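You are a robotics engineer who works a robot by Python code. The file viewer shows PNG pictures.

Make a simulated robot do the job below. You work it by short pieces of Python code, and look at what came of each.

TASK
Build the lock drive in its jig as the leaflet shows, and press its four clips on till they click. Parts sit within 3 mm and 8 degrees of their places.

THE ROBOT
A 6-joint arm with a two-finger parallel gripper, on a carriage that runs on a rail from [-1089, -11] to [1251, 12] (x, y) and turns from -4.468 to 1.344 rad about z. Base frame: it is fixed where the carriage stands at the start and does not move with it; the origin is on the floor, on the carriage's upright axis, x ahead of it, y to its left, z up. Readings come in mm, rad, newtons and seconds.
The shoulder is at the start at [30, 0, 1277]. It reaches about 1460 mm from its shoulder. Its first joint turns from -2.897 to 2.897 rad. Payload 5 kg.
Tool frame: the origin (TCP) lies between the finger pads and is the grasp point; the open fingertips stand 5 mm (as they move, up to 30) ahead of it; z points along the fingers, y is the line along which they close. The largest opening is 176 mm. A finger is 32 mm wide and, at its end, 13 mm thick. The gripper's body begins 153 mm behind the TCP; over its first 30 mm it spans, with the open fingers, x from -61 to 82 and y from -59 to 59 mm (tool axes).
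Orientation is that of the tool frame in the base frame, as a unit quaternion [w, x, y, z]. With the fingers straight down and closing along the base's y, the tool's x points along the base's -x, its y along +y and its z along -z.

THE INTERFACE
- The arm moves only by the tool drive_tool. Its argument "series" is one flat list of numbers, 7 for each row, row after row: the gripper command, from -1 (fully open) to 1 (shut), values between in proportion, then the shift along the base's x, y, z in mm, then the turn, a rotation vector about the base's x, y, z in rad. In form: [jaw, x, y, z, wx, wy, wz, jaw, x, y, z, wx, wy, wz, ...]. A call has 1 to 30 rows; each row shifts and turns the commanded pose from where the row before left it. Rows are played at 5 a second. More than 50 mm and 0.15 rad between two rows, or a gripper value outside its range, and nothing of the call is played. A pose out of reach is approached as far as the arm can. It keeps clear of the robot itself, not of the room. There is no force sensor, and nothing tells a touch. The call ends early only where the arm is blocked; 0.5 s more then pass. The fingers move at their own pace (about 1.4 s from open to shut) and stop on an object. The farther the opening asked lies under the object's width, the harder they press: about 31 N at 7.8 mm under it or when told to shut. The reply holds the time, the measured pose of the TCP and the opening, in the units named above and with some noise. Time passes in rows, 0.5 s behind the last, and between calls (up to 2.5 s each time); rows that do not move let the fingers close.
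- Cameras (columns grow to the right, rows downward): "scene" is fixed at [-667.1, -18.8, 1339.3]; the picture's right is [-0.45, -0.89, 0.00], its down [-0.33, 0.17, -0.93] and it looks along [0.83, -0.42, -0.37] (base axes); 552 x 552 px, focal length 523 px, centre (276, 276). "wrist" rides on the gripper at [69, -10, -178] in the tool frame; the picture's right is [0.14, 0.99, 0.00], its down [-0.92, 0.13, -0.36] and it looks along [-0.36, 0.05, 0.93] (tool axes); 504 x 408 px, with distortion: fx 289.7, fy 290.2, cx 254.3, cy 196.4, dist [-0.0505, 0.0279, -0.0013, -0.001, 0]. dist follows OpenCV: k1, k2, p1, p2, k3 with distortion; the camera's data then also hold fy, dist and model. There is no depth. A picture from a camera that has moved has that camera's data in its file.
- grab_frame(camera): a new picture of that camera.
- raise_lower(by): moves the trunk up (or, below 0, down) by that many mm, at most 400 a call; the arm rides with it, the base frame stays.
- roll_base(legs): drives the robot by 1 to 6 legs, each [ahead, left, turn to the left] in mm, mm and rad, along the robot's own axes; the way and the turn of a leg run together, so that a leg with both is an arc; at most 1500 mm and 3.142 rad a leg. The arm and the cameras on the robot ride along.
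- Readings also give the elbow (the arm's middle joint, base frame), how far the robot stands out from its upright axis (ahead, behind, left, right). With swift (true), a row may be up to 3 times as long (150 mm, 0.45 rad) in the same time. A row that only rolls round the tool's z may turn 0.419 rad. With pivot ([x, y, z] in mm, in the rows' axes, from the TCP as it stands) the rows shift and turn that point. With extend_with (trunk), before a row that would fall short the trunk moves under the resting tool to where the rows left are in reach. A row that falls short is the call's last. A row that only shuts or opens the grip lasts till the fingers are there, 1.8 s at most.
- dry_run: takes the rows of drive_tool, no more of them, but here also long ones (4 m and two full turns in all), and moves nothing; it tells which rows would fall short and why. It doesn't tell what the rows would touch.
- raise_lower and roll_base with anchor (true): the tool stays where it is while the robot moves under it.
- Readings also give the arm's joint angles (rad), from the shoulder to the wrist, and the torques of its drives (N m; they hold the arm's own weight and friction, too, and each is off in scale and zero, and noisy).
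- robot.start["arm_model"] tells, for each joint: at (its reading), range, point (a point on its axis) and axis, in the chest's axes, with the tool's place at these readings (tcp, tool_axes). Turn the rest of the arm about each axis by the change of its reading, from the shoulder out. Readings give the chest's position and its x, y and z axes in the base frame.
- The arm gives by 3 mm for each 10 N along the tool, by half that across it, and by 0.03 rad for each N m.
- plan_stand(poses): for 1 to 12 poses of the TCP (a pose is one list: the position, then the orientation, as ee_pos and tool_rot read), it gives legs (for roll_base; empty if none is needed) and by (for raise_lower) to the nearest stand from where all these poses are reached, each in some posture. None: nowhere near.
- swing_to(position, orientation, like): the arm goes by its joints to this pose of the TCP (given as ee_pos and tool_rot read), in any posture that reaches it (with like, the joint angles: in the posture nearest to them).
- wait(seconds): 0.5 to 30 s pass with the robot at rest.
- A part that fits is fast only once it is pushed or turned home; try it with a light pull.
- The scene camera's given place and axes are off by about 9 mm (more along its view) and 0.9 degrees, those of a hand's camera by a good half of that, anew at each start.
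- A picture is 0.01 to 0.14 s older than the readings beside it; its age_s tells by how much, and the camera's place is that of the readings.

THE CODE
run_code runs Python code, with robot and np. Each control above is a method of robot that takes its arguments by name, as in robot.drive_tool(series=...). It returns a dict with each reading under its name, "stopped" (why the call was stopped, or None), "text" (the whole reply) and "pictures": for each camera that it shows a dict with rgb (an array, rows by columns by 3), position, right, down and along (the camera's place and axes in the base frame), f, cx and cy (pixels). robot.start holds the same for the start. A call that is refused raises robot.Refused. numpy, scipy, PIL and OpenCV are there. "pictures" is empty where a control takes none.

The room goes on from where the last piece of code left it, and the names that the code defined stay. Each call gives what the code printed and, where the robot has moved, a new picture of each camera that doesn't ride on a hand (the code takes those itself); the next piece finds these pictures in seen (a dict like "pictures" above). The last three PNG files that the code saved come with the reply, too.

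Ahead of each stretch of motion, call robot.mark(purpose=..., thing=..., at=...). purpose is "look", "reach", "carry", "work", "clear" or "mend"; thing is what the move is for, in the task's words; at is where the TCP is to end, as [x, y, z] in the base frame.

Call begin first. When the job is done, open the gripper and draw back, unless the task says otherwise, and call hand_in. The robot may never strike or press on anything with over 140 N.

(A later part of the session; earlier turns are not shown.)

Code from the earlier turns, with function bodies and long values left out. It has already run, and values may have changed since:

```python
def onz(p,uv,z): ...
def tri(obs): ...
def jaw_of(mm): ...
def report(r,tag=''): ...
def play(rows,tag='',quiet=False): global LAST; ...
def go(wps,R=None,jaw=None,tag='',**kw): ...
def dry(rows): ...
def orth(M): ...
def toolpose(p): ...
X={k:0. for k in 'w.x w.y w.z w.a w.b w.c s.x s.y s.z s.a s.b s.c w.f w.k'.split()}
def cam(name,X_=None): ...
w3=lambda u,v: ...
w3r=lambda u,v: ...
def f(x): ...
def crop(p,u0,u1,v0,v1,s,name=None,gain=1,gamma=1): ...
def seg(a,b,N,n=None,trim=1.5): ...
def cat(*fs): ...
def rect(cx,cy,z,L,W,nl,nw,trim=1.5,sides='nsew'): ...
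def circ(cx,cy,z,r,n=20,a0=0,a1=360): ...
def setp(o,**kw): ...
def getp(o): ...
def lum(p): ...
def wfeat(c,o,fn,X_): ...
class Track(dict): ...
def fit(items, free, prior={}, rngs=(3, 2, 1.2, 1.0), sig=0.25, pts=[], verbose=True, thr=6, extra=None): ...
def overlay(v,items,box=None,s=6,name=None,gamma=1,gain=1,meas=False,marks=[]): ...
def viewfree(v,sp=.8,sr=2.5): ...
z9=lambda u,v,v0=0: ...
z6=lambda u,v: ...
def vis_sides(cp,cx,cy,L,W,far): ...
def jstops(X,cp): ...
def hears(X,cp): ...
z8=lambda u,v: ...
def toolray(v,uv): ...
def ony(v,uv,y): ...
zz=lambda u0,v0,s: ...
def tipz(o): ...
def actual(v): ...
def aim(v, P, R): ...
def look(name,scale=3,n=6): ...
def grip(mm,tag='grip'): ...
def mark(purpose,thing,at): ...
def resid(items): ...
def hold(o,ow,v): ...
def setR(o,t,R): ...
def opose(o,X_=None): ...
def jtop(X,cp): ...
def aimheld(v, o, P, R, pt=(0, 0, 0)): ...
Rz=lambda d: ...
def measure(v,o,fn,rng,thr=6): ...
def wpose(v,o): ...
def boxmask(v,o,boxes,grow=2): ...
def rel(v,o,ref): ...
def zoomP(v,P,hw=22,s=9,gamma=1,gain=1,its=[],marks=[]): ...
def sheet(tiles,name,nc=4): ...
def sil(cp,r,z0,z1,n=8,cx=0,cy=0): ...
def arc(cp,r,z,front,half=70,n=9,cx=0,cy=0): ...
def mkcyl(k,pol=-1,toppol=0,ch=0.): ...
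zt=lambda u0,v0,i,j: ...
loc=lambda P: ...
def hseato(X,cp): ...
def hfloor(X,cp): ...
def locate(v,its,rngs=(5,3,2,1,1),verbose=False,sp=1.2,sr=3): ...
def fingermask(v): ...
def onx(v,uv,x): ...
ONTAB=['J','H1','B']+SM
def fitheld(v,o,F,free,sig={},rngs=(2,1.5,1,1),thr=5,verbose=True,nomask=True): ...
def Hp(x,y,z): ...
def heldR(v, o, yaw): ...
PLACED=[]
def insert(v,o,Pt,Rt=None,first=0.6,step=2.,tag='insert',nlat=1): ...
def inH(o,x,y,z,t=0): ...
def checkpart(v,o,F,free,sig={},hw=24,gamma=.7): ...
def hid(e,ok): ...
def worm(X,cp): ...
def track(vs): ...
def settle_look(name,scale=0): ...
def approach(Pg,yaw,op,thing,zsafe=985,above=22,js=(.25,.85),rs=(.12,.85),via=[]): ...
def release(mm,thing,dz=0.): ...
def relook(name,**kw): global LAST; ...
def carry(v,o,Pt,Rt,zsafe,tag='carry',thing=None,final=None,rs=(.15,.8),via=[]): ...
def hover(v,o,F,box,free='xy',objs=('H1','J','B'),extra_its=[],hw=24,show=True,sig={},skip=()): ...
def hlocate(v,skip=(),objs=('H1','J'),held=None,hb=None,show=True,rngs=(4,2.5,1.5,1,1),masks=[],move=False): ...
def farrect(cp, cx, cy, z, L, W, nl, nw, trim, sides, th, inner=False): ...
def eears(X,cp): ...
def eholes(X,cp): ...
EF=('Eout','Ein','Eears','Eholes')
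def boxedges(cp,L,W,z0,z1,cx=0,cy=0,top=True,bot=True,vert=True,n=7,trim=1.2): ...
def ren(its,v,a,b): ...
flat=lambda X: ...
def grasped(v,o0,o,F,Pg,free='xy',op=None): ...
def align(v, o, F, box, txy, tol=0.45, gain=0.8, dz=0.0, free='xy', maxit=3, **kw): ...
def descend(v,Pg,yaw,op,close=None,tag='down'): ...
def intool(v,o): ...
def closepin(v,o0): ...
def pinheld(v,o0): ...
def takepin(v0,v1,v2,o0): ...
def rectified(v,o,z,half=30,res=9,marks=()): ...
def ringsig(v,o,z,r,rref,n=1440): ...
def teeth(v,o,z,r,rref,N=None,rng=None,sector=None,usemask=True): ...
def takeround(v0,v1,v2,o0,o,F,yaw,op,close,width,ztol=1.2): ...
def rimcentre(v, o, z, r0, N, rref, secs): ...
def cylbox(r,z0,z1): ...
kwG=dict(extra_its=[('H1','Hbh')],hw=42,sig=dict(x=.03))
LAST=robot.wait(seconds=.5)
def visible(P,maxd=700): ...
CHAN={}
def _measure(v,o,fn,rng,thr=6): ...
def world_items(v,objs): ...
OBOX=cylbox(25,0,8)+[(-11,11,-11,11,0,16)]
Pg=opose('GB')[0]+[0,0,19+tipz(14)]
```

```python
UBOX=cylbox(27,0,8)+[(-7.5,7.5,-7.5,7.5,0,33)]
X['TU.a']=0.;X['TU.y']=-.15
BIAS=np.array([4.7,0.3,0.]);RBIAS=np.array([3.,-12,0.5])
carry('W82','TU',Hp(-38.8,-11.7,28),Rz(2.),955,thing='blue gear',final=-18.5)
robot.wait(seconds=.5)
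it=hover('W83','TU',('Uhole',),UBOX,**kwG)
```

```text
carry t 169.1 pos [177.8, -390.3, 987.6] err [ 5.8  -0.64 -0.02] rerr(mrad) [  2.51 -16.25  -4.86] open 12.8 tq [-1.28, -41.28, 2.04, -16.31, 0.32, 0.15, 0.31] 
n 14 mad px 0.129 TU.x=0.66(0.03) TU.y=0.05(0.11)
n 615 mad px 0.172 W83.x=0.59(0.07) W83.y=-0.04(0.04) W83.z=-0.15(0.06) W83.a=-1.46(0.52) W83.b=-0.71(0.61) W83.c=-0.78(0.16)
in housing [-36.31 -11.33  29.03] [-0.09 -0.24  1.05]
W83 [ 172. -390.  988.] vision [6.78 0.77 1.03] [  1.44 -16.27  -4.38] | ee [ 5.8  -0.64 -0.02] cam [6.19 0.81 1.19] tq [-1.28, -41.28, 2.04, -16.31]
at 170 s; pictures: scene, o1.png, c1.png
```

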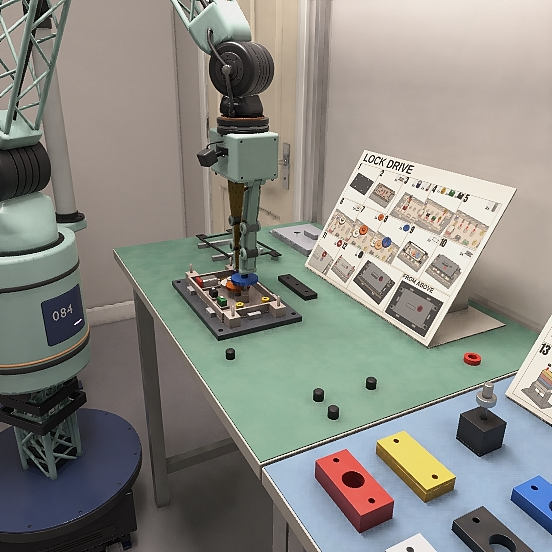

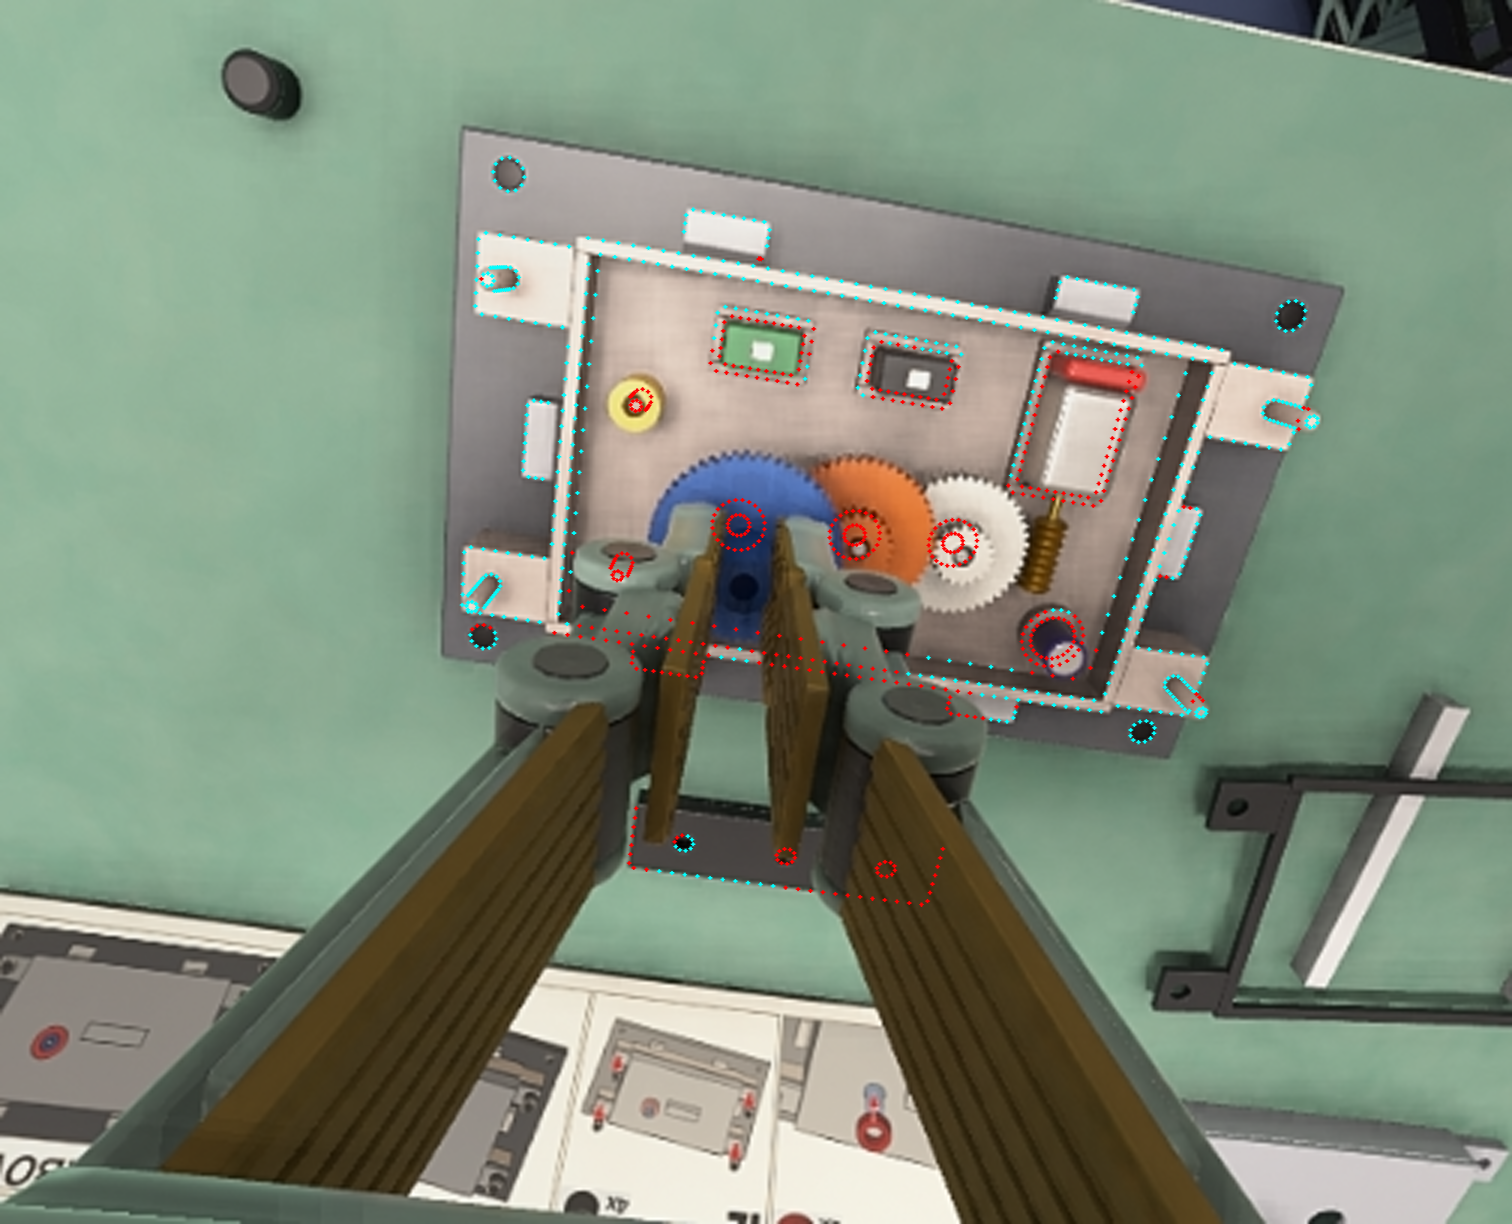

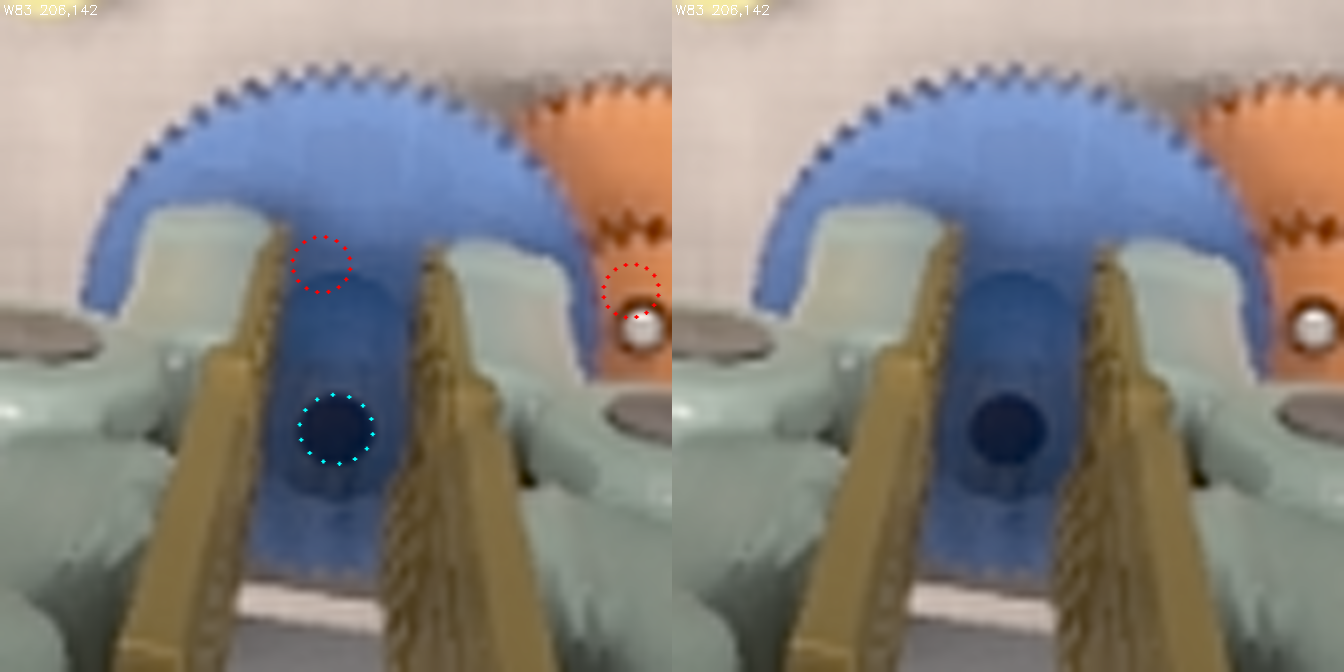

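```python
print(rimcentre('W80','GB',7.6,26,52,22,[50,70,90,110,130]),rimcentre('W83','TU',7.6,26,52,22,[50,70,90,110,130]))
v=align('W83','TU',('Uhole',),UBOX,(-38.8,-11.7),tol=.5,dz=-1.5,**kwG);print(v)
```

```text
[26.04 26.09 25.88 26.08 26.17] [25.95 26.04 25.99 26.25 26.39]
align t 170.2 pos [174.7, -391.0, 986.8] err [ 4.7  -1.02  0.68] rerr(mrad) [  2.51 -16.25  -4.86] open 12.8 tq [-0.86, -42.34, 2.08, -16.01, 0.42, 0.02, 0.26] 
n 14 mad px 0.142 TU.x=0.66(0.03) TU.y=0.02(0.09)
n 633 mad px 0.171 W84.x=1.34(0.06) W84.y=-1.62(0.04) W84.z=-1.02(0.06) W84.a=0.17(0.51) W84.b=0.75(0.61) W84.c=1.39(0.16)
in housing [-39.73 -11.88  27.3 ] [-0.09 -0.26  1.02]
W84 [ 170. -390.  986.] vision [5.36 0.49 0.8 ] [  1.49 -16.67  -4.95] | ee [ 4.7  -1.02  0.68] cam [4.02 2.12 1.82] tq [-0.86, -42.34, 2.08, -16.01]
align t 170.9 pos [175.6, -391.1, 986.8] err [ 4.66 -1.32  0.68] rerr(mrad) [  2.53 -16.24  -2.04] open 12.8 tq [-0.24, -41.88, 1.91, -16.75, 0.38, 0.09, 0.26] 
n 14 mad px 0.116 TU.x=0.66(0.03) TU.y=0.02(0.10)
n 633 mad px 0.172 W85.x=1.08(0.07) W85.y=-0.65(0.04) W85.z=0.62(0.06) W85.a=0.96(0.50) W85.b=1.84(0.61) W85.c=0.68(0.16)
in housing [-38.79 -12.42  27.19] [-0.08 -0.22  1.06]
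W85 [ 171. -390.  986.] vision [ 5.42 -0.23  0.69] [  1.59 -15.88  -4.18] | ee [ 4.66 -1.32  0.68] cam [4.34 0.42 0.07] tq [-0.24, -41.88, 1.91, -16.75]
align t 171.6 pos [175.8, -389.7, 984.6] err [ 4.88 -0.64 -1.52] rerr(mrad) [  1.08 -14.86  -4.86] open 12.8 tq [-1.34, -41.83, 1.86, -16.47, 0.31, 0.1, 0.32] 
n 14 mad px 0.111 TU.x=0.65(0.03) TU.y=0.02(0.10)
n 609 mad px 0.157 W86.x=-0.42(0.07) W86.y=-0.29(0.04) W86.z=0.96(0.06) W86.a=0.63(0.49) W86.b=0.97(0.61) W86.c=-0.12(0.16)
in housing [-38.39 -11.55  26.18] [-0.07 -0.24  1.05]
W86 [ 171. -389.  986.] vision [ 5.8  -0.08 -0.32] [  1.85 -16.27  -4.35] | ee [ 4.88 -0.64 -1.52] cam [ 6.21  0.21 -1.28] tq [-1.34, -41.83, 1.86, -16.47]
W86
at 172 s; pictures: scene, c1.png
```

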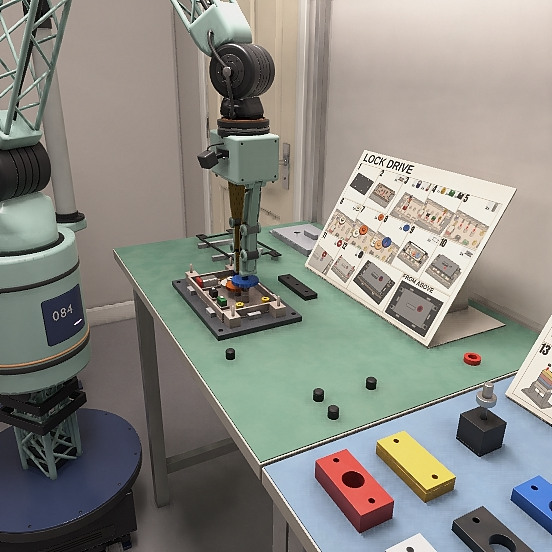

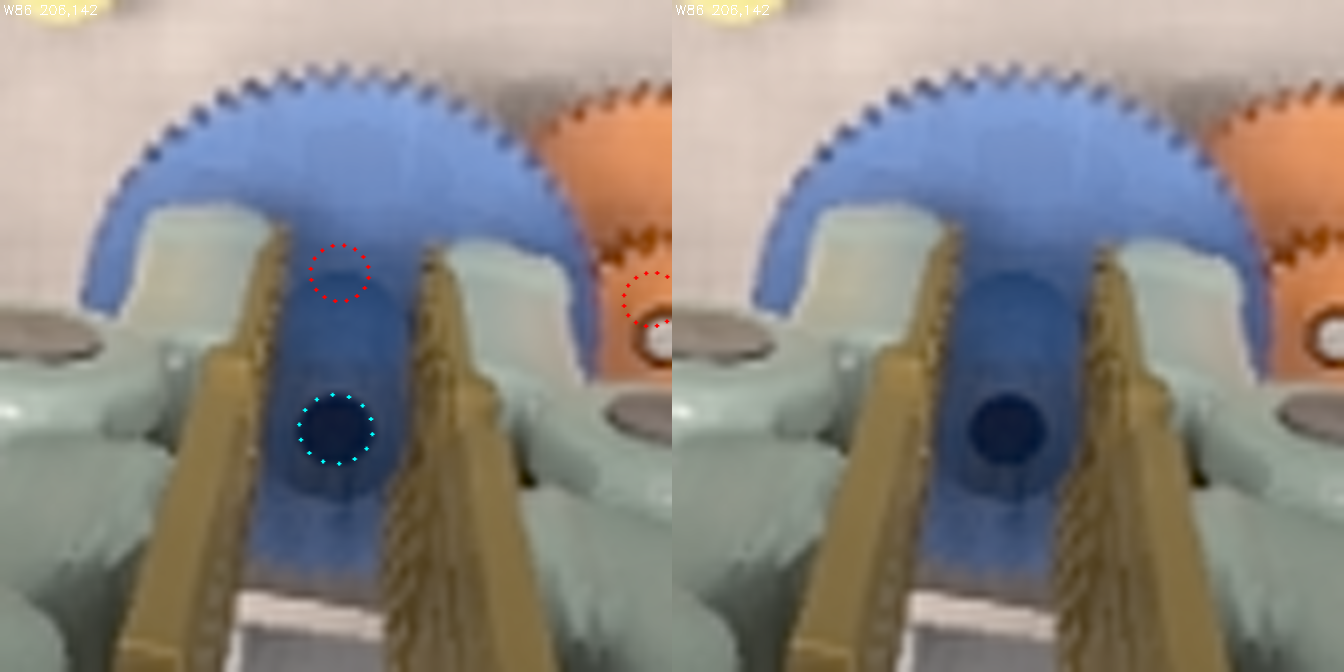

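```python
r=insert('W86','TU',Hp(-38.6,-11.6,18.5),step=2.2)
it=hover('W87','TU',('Uhole',),UBOX,show=False,**kwG)
p=rel('W87','TU','H1')[0]
if p[2]<20 and np.hypot(p[0]+38.8,p[1]+11.8)<1.4:
    r=insert('W87','TU',Hp(-38.9,-11.9,9.7),step=2.2)
    it=hover('W88','TU',('Uhole',),UBOX,show=False,**kwG)
```

```text
shift [-0.21 -0.06 -7.68] turn [-0.  0.  0.]
insert t 173.0 pos [174.0, -390.0, 977.6] err [ 3.29 -0.88 -0.84] rerr(mrad) [  2.51 -16.25  -4.86] open 12.8 tq [-0.91, -43.02, 1.73, -16.15, 0.34, 0.01, 0.28] 
n 14 mad px 0.124 TU.x=0.66(0.03) TU.y=0.02(0.10)
n 616 mad px 0.158 W87.x=0.28(0.06) W87.y=-0.06(0.04) W87.z=0.10(0.06) W87.a=-1.58(0.48) W87.b=0.88(0.59) W87.c=-1.59(0.15)
in housing [-40.19 -12.12  18.75] [-0.05 -0.26  1.04]
W87 [ 171. -389.  978.] vision [ 4.21 -0.63 -0.07] [  2.14 -16.49  -4.62] | ee [ 3.29 -0.88 -0.84] cam [ 3.93 -0.57 -0.16] tq [-0.91, -43.02, 1.73, -16.15]
at 173 s; pictures: scene, c1.png
```

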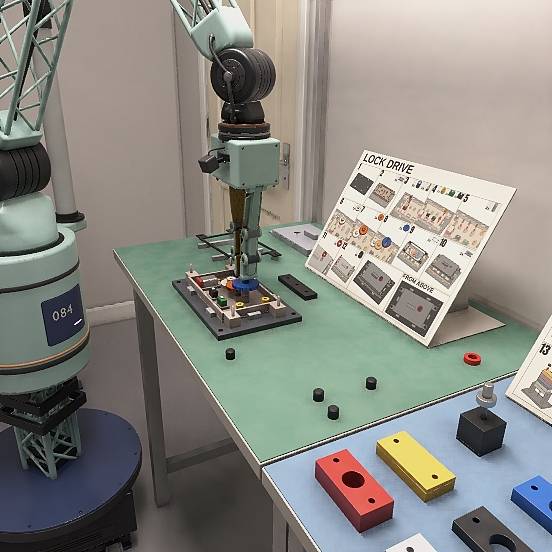

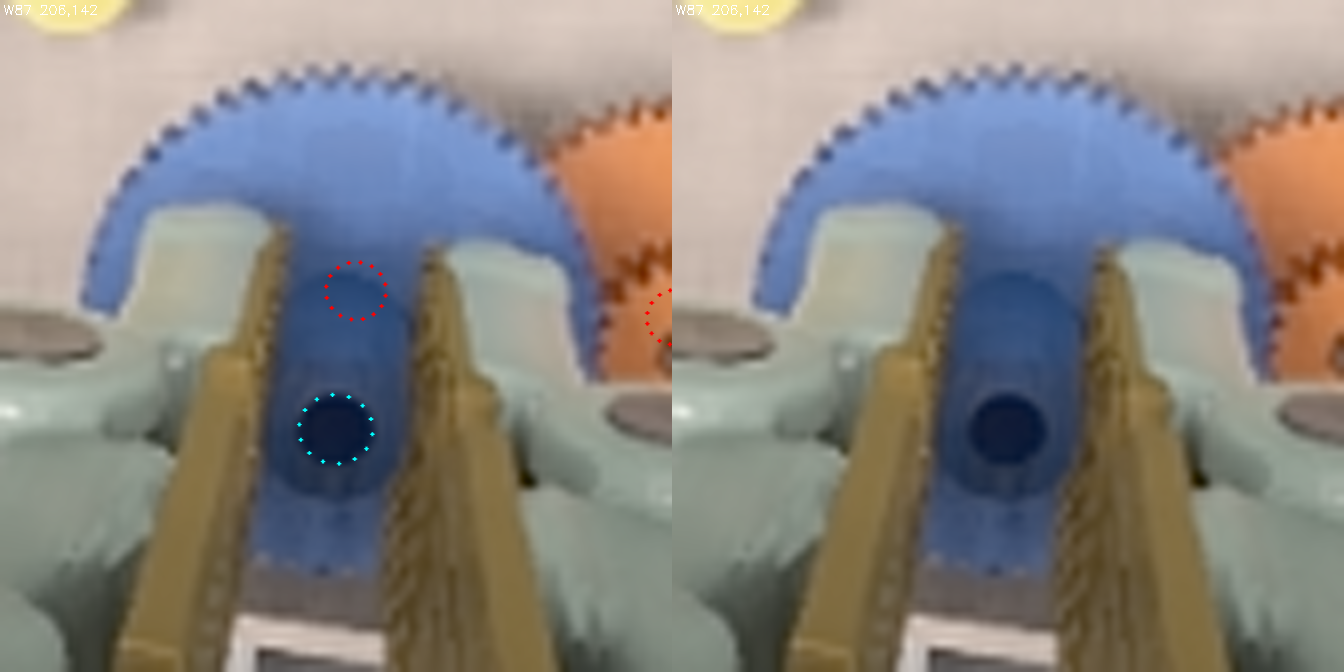

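```python
r=insert('W87','TU',Hp(-39.3,-12.0,9.8),step=2.2,nlat=2,first=1.5)
it=hover('W88','TU',('Uhole',),UBOX,show=False,**kwG)
```

```text
shift [ 0.89  0.13 -8.95] turn [0. 0. 0.]
insert t 174.4 pos [176.0, -391.2, 969.2] err [ 4.4  -2.2  -0.29] rerr(mrad) [  1.12 -17.68  -4.85] open 12.8 tq [-1.42, -40.85, 1.7, -15.39, 0.3, -0.22, 0.33] 
n 14 mad px 0.108 TU.x=0.66(0.03) TU.y=0.03(0.12)
n 610 mad px 0.159 W88.x=0.80(0.05) W88.y=-0.11(0.03) W88.z=0.68(0.05) W88.a=-0.62(0.45) W88.b=-0.69(0.55) W88.c=1.00(0.15)
in housing [-38.64 -11.24   9.75] [-0.12 -0.25  1.03]
W88 [ 172. -389.  969.] vision [ 4.86  0.19 -0.12] [  1.05 -16.42  -4.82] | ee [ 4.4  -2.2  -0.29] cam [ 4.06  0.3  -0.79] tq [-1.42, -40.85, 1.7, -15.39]
at 174 s; pictures: scene, c1.png
```

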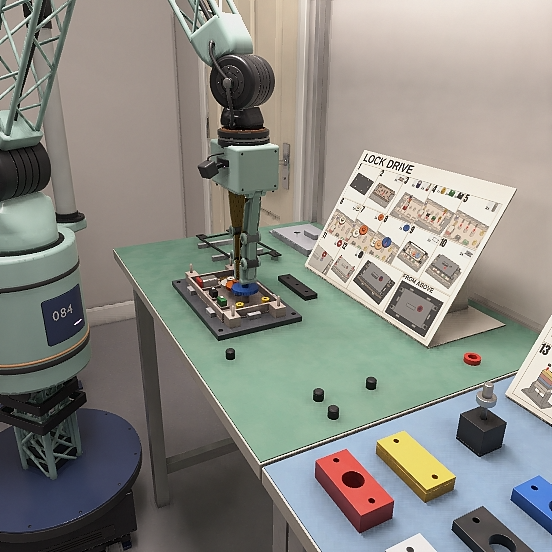

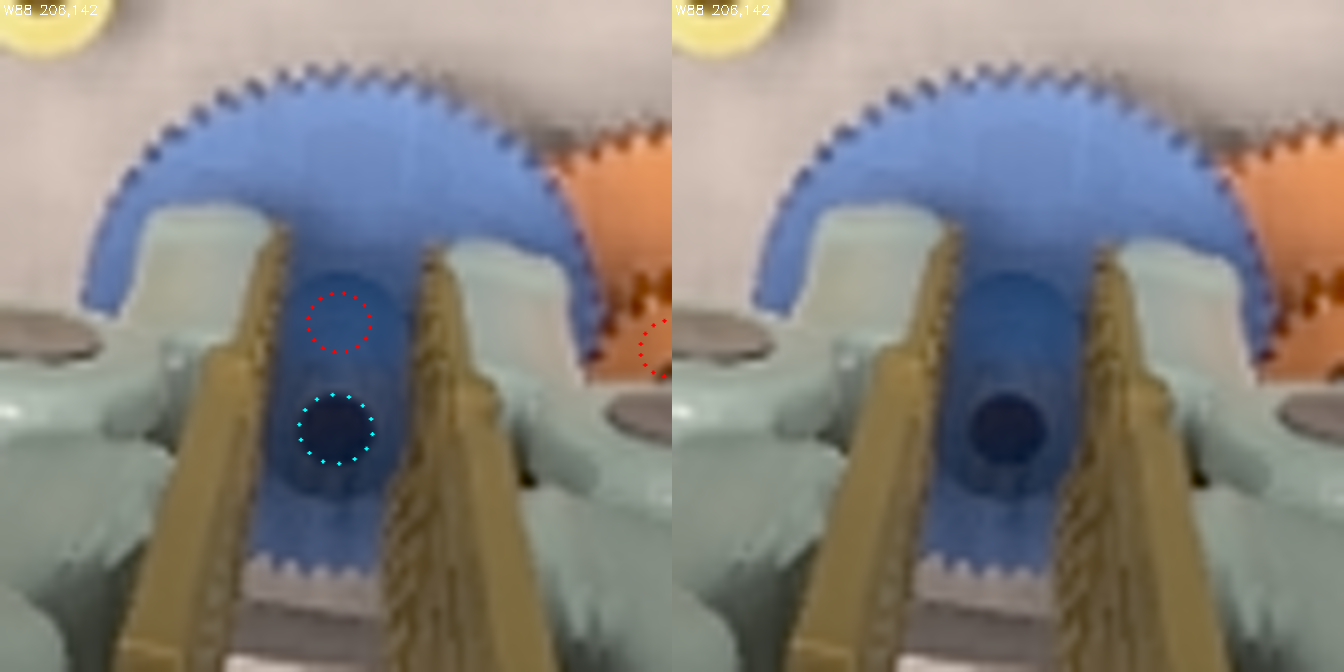

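```python
print({k:v for k,v in LAST.items() if k not in('pictures','text')})
print([ (j['at'],j['range']) for j in robot.start['arm_model']['joints']] if 'joints' in robot.start['arm_model'] else robot.start['arm_model'])
vis=visible([465,-705,895],900);print(vis)
```

```text
{'stopped': None, 'time_s': 174.4, 'ee_pos': [176.0, -391.2, 969.2], 'tool_rot': [0.003, 0.697, 0.717, 0.001], 'opening': 12.8, 'joint angles': [0.033, 0.433, 0.0, 2.154, 0.01, 0.557, -0.932], 'joint torques': [-1.42, -40.85, 1.7, -15.39, 0.3, -0.22, 0.33], 'elbow': [394.9, -210.4, 1679.4], "joints allow a turn about the tool's z of": [3.84, -2.094], 'trunk travel left (down, up)': [-74.0, 276.0], 'robot x, y, heading': [662.7, 10.9, -2.435], 'stands out': [1604.0, 711.0, 629.0, 1381.0], 'chest position': [663.8, 6.1, 1105.6], 'chest axes': [[-0.7587, -0.6515, 0.0001], [0.6515, -0.7587, 0.0], [0.0001, 0.0001, 1.0]]}
{'at': [0.05253, 0.4016, 0.0, 1.97135, 0.0, 0.76882, -0.05271], 'range': [[-2.86234, 2.86234], [-1.46608, 2.05949], [0.0, 0.0], [0.03491, 2.56563], [-2.86234, 2.86234], [-2.00713, 2.00713], [-3.00197, 3.00197]], 'point': [[30.0, 0.0, -178.0], [30.0, 0.0, 0.0], [106.1, -4.0, 179.4], [324.9, -15.5, 580.3], [461.8, -22.7, 503.4], [683.8, -34.4, 273.5], [683.8, -34.4, 203.5]], 'axis': [[0.0, 0.0, -1.0], [0.0525, 0.9986, 0.0], [0.0, 0.0, 0.0], [0.0525, 0.9986, 0.0], [0.6942, -0.0365, -0.7188], [0.0525, 0.9986, 0.0], [-0.0001, 0.0, -1.0]], 'slides': [False, False, False, False, False, False, False], 'tcp': [683.8, -34.4, -59.5], 'tool_axes': [[-1.0, -0.0001, 0.0001], [-0.0001, 1.0, 0.0], [-0.0001, 0.0, -1.0]]}
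[('W1', array([407., 203.]), 616), ('W2', array([469., 251.]), 488), ('W25', array([346., 352.]), 360), ('W26', array([348., 371.]), 348), ('W64', array([460., 395.]), 470)]
at 174 s; pictures: none, as the robot has not moved
```

```python
sheet([zoomP('W2',[465,-705,895],80,5),zoomP('W25',[465,-705,895],80,5),zoomP('W1',[465,-705,895],80,5),zoomP('W25',[499,-507,895],100,4)],'a.png',2)
```

```text
at 174 s; pictures: a.png
```

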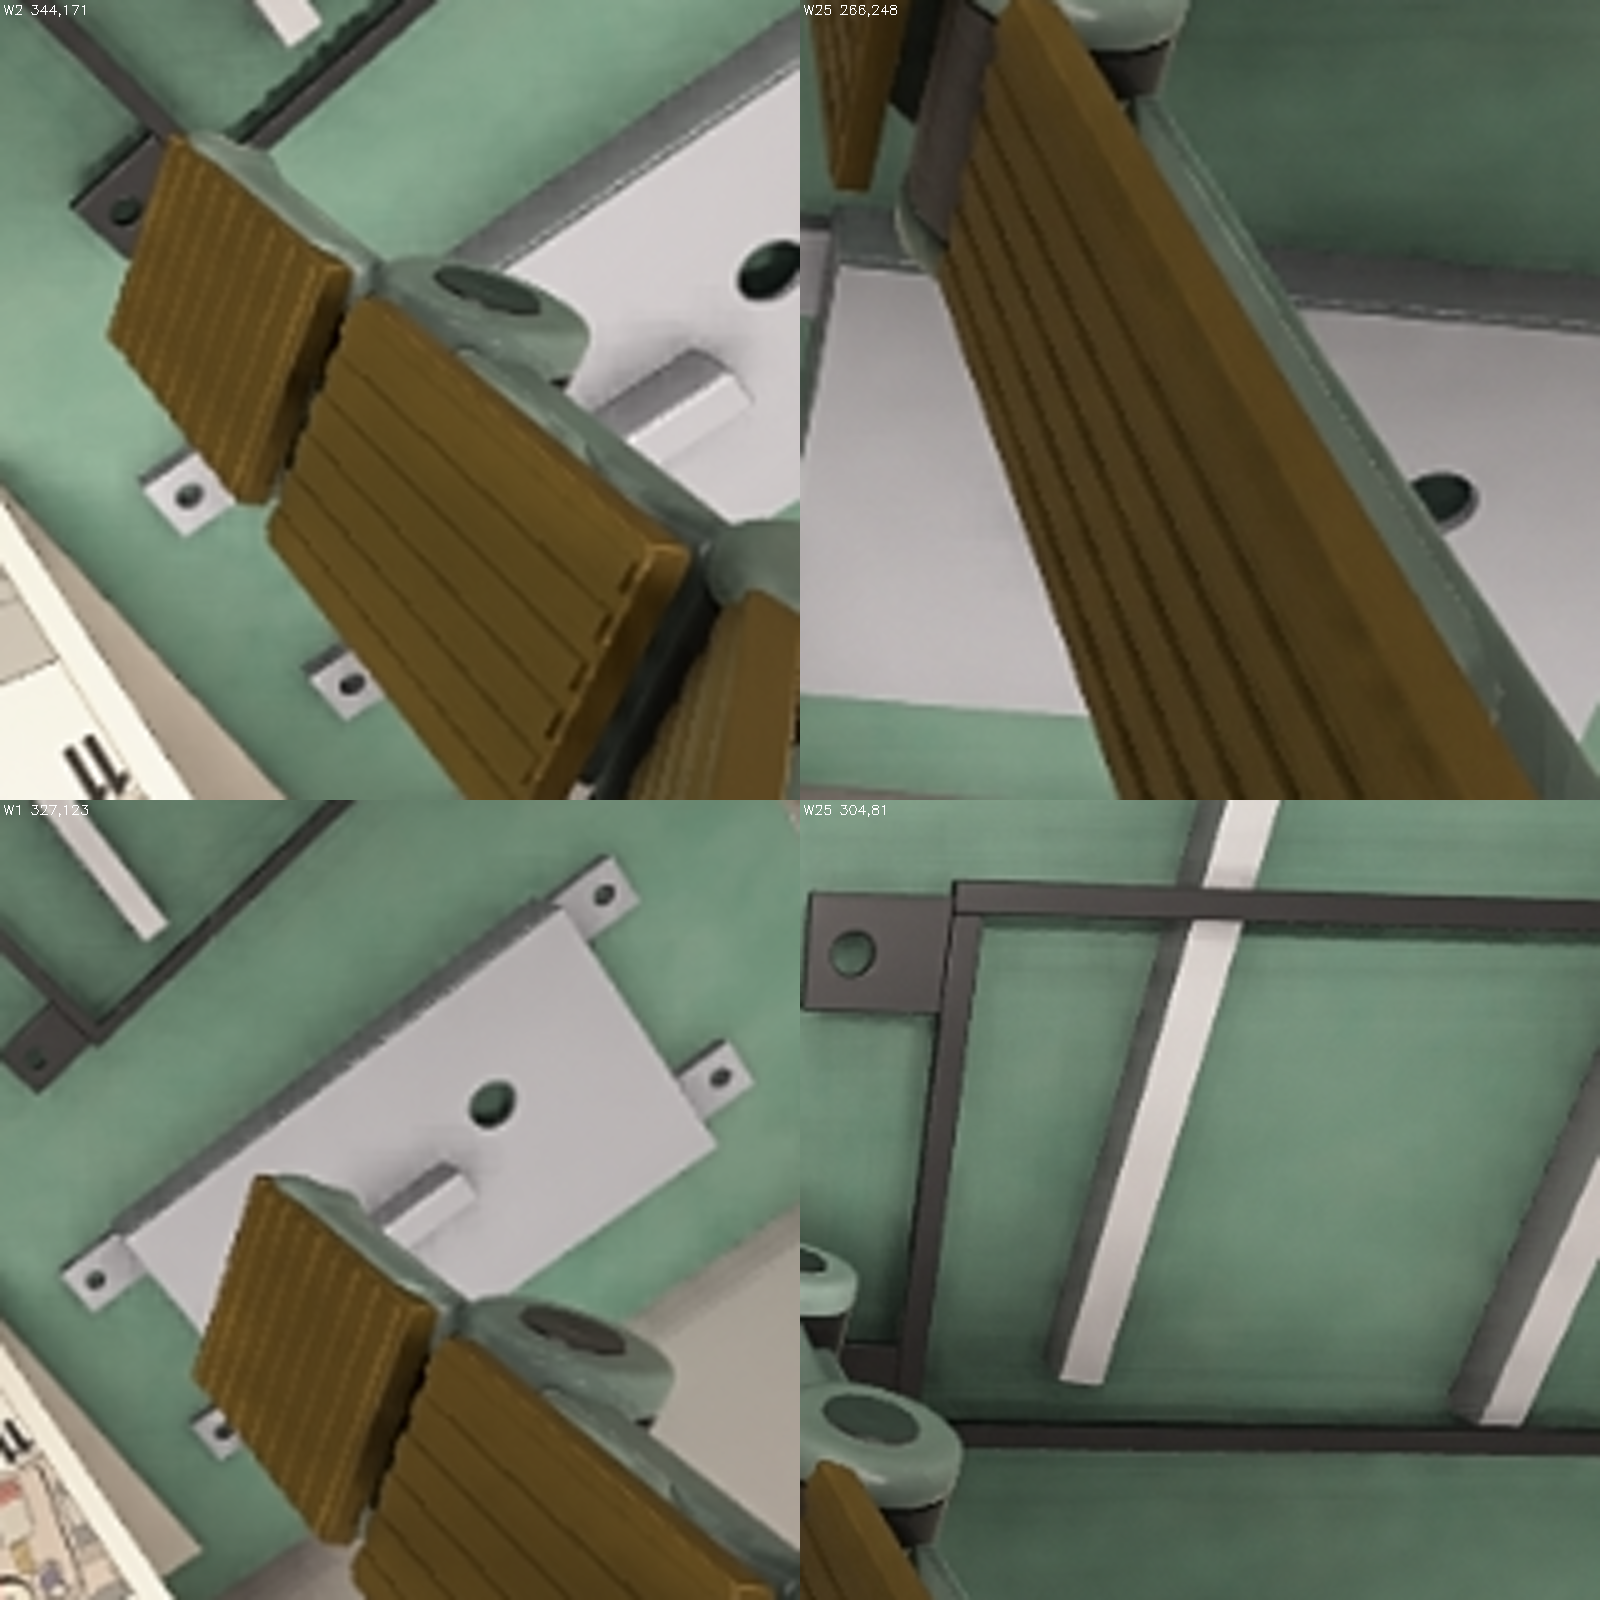

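```python
print(getp('E0'),{k:round(X[k],2) for k in X if k.startswith('E.')})
vis=visible([480,-507,895],900);print([v for v,_,_ in vis])
sheet([zoomP(v,[480,-507,895],110,3,gamma=.7,its=[(v,'E0',f) for f in EF]) for v in ['W1','W2','W25','W64','W83','S3']],'a.png',3)
```

```text
{'x': np.float64(499.15), 'y': np.float64(-506.63), 'z': np.float64(894.93), 't': np.float64(6.71)} {'E.L': np.float64(190.07), 'E.W': np.float64(119.97), 'E.w': np.float64(6.04), 'E.ex': np.float64(122.02), 'E.e0': np.float64(34.9), 'E.e1': np.float64(57.07), 'E.hr': np.float64(3.69), 'E.px': np.float64(112.99), 'E.py': np.float64(45.82), 'E.th': np.float64(2.91)}
['W1', 'W2', 'W4', 'W5', 'W6', 'W17a', 'W17', 'W18', 'W19', 'W25', 'W26', 'W38', 'W39', 'W42', 'W46', 'W47', 'W48', 'W52', 'W53', 'W54', 'W55', 'W56', 'W67', 'W68', 'W69', 'W70', 'W75', 'W76', 'W77', 'W78', 'W79', 'W83', 'W84', 'W85', 'W86', 'W87', 'W88']
at 174 s; pictures: a.png
```

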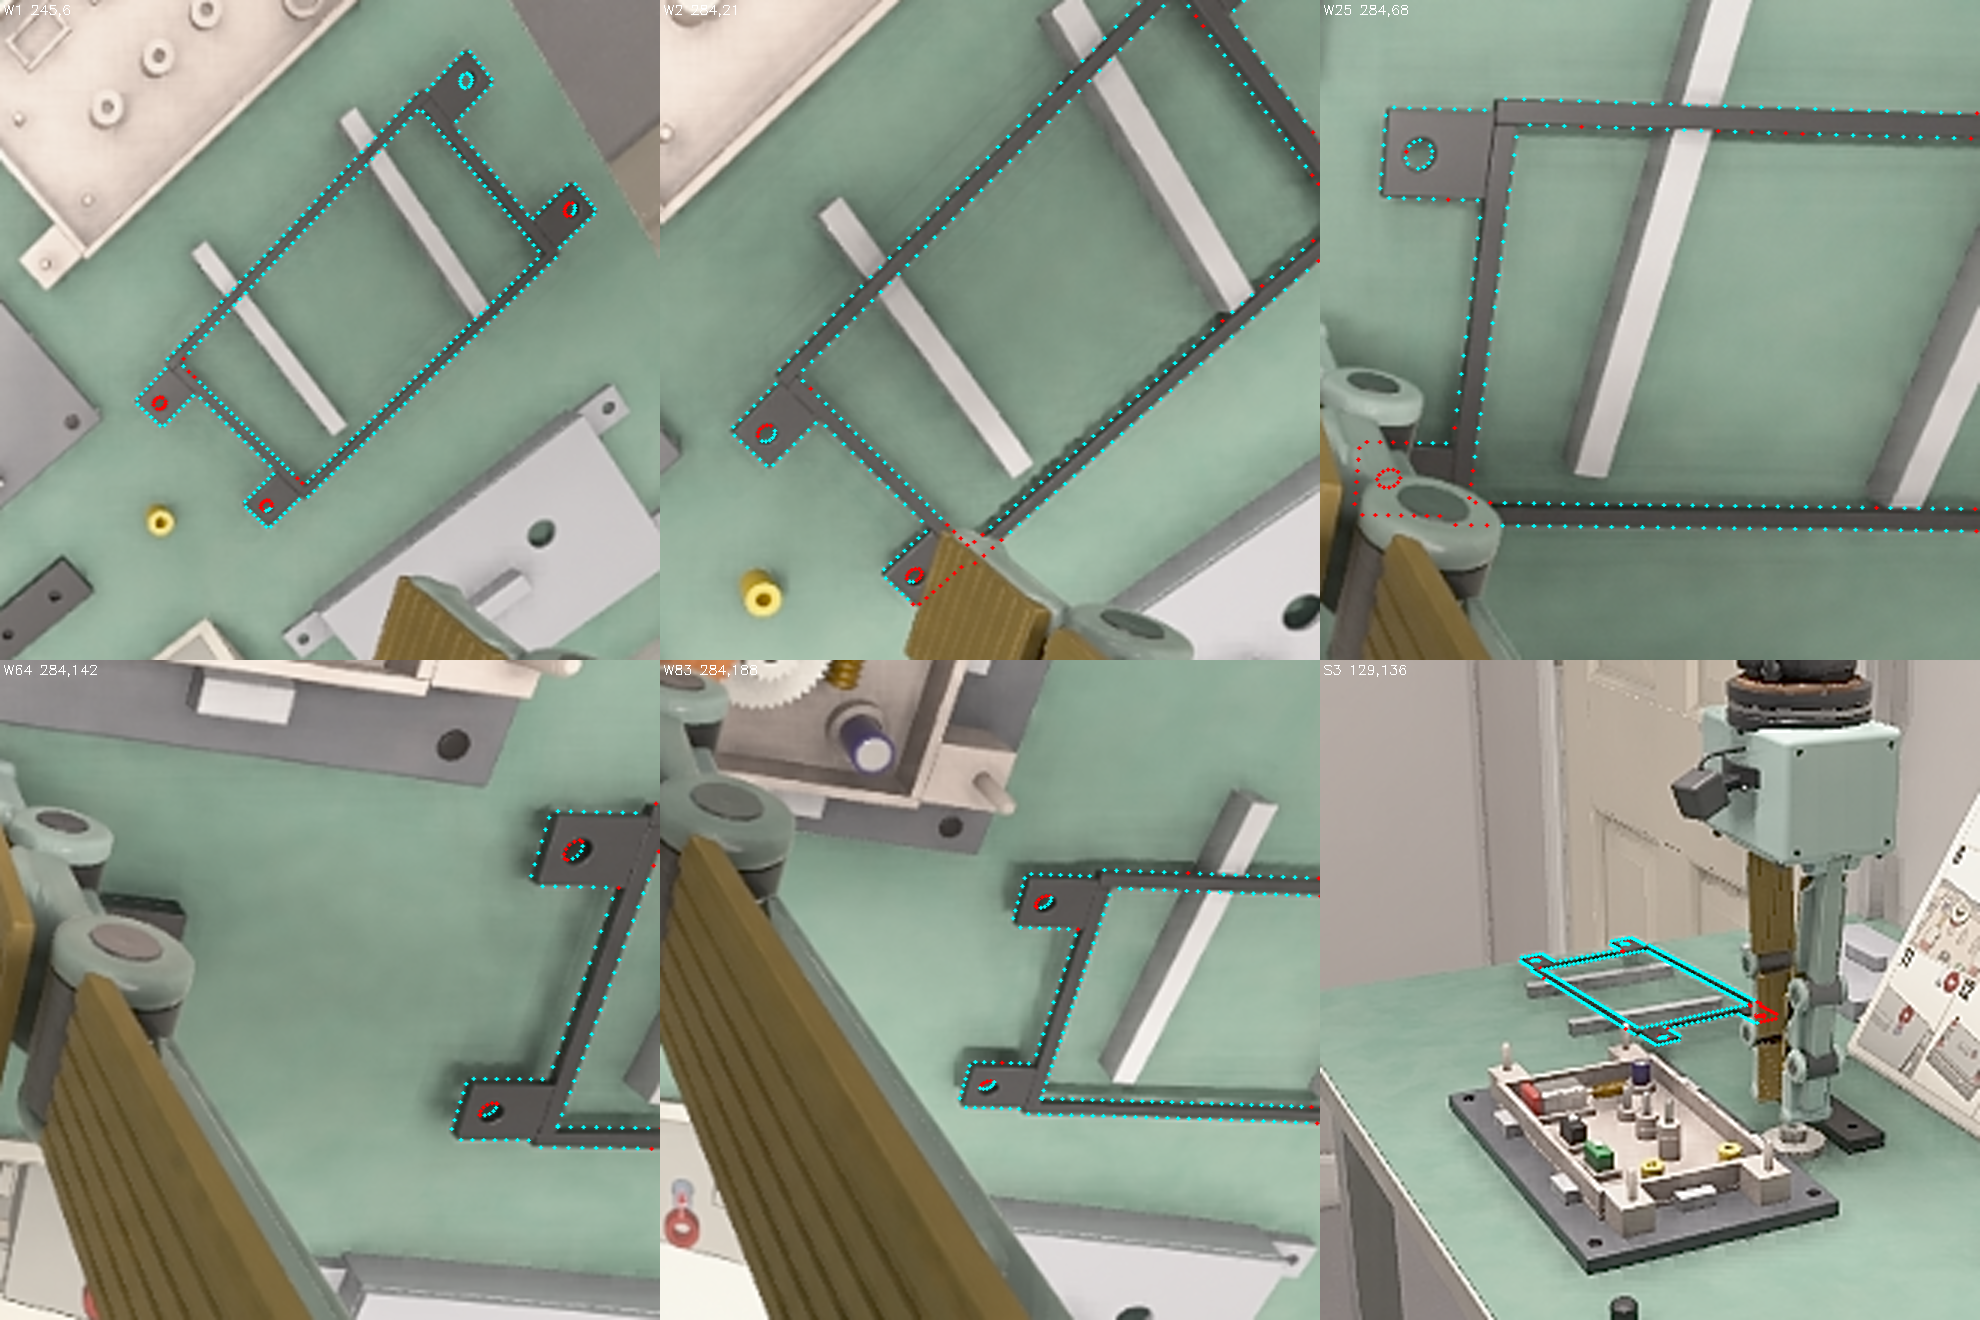

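```python
X.setdefault('E0.a',0.);X.setdefault('E0.b',0.)
keep={k:X[k] for k in X if k.startswith('E0.')}
vs=['W1','W2','W25','W26','W64','W75','W83','W69','W17']
it=[(v,'E0',f) for v in vs for f in EF]
sd=fit(it,['E0.x','E0.y','E0.z','E0.t','E0.a','E0.b'],{},rngs=(1.5,1,1))
new={k:X[k] for k in keep};X.update(keep)
# cover points
def uv_(v,u0,v0,s,px,py,ox=0,oy=0): return [u0+(px-ox+.5)/s-.5,v0+(py-oy+.5)/s-.5]
hole,e=tri([(cam('W1'),uv_('W1',327,123,5,492,1104,0,800)),(cam('W2'),uv_('W2',344,171,5,770,270)),(cam('W25'),uv_('W25',266,248,5,1443,500,800,0))]);print(hole,e)
e1,e=tri([(cam('W1'),uv_('W1',327,123,5,95,1280,0,800)),(cam('W2'),uv_('W2',344,171,5,189,495))]);print(e1,e)
e2,e=tri([(cam('W1'),uv_('W1',327,123,5,224,1434,0,800)),(cam('W2'),uv_('W2',344,171,5,351,683))]);print(e2,e)
for p in [(604,894),(720,1077),(95,1280),(224,1434)]: print(onz(cam('W1'),uv_('W1',327,123,5,*p,0,800),e1[2]))
```

```text
n 1593 mad px 0.122 E0.x=499.21(0.02) E0.y=-506.65(0.02) E0.z=894.78(0.03) E0.t=6.70(0.01) E0.a=-0.04(0.02) E0.b=-0.02(0.02)
[ 510.02 -688.1   900.05] [array([-0.3, -0.4]), array([ 0.4, -0.2]), array([-0.7,  0.8])]
[ 357.87 -659.72  883.64] [array([ 0., -0.]), array([-0.1,  0. ])]
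[ 358.43 -756.83  879.27] [array([ 0.2, -0.1]), array([-0.2,  0.1])]
[ 585.15 -656.48  883.64]
[ 586.19 -748.86  883.64]
[ 357.77 -659.71  883.64]
[ 358.25 -753.46  883.64]
at 174 s; pictures: none, as the robot has not moved
```

```python
release(23,'blue gear')
look('W89',0);hlocate('W89',objs=('H1','J','B'),held='TU',hb=UBOX,show=False)
inH('GB1',-38.8,-11.6,9.4,1.03)
a=checkpart('W89','GB1',('Uhole',),'xy');PLACED.append(('GB1',UBOX))
Pg=np.array([499.2,-506.65,894.8-5.+tipz(120)])
BIAS=np.array([4.8,0.,0.]);RBIAS=np.array([2.,-12,-2])
approach(Pg,186.7,138,'gasket',zsafe=1005,above=25)
robot.wait(seconds=.5)
look('W90',2);it=hlocate('W90',objs=ONTAB,show=True);print(actual('W90')[0]-Pg);track(['W90'])
```

```text
release t 175.2 pos [175.8, -391.4, 969.1] err [ 4.2  -2.4  -0.39] rerr(mrad) [  2.51 -16.25  -4.86] open 23.2 tq [-0.72, -42.84, 1.93, -15.48, 0.41, -0.02, 0.27] 
n 601 mad px 0.157 W89.x=0.89(0.05) W89.y=-0.05(0.03) W89.z=0.69(0.05) W89.a=-0.56(0.42) W89.b=-0.28(0.58) W89.c=0.99(0.15)
n 14 mad px 0.143 GB1.x=176.44(0.08) GB1.y=-388.59(0.08)
in housing [-38.88 -11.54   9.4 ] [0.   0.   1.03]
above gasket t 178.4 pos [424.8, -482.1, 1004.3] err [-69.6   24.55  67.13] rerr(mrad) [ -4.13   1.77 345.36] open 112.0 tq [-0.73, -35.08, 1.91, -15.15, 0.05, -0.02, 0.38] 
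time_s: 178.4
ee_pos: [424.8, -482.1, 1004.3]
tool_rot: [0.002, 0.973, 0.229, -0.001]
opening: 112.0
joint angles: [-0.428, 0.295, 0.0, 2.299, 0.003, 0.541, 0.672]
joint torques: [-0.73, -35.08, 1.91, -15.15, 0.05, -0.02, 0.38]
elbow: [544.6, -224.8, 1714.8]
out of reach, approached as far as the arm can: row 13 (row 13: the arm would meet the robot's body; short by 14.0 mm and 0.07 rad)
joints allow a turn about the tool's z of: [2.269, -3.665]
trunk travel left (down, up): [-74.0, 276.0]
robot x, y, heading: [662.7, 10.9, -2.435]
stands out: [1604.0, 711.0, 629.0, 1381.0]
chest position: [663.6, 5.9, 1105.6]
chest axes: [[-0.7587, -0.6514, -0.0001], [0.6514, -0.7587, 0.0], [-0.0001, -0.0001, 1.0]]
n 494 mad px 0.141 W90.x=-0.62(0.06) W90.y=-0.25(0.06) W90.z=0.40(0.04) W90.a=-0.34(0.44) W90.b=1.81(0.32) W90.c=0.01(0.13)
[-73.22  24.84  92.41]
W90 [ 494. -507.  937.] vision [-68.42  24.84  67.41] [ -8.09  -2.28 342.94] | ee [-69.6   24.55  67.13] cam [-67.8   25.09  67.01] tq [-0.73, -35.08, 1.91, -15.15]
at 179 s; pictures: scene, W90.png, o1.png
```

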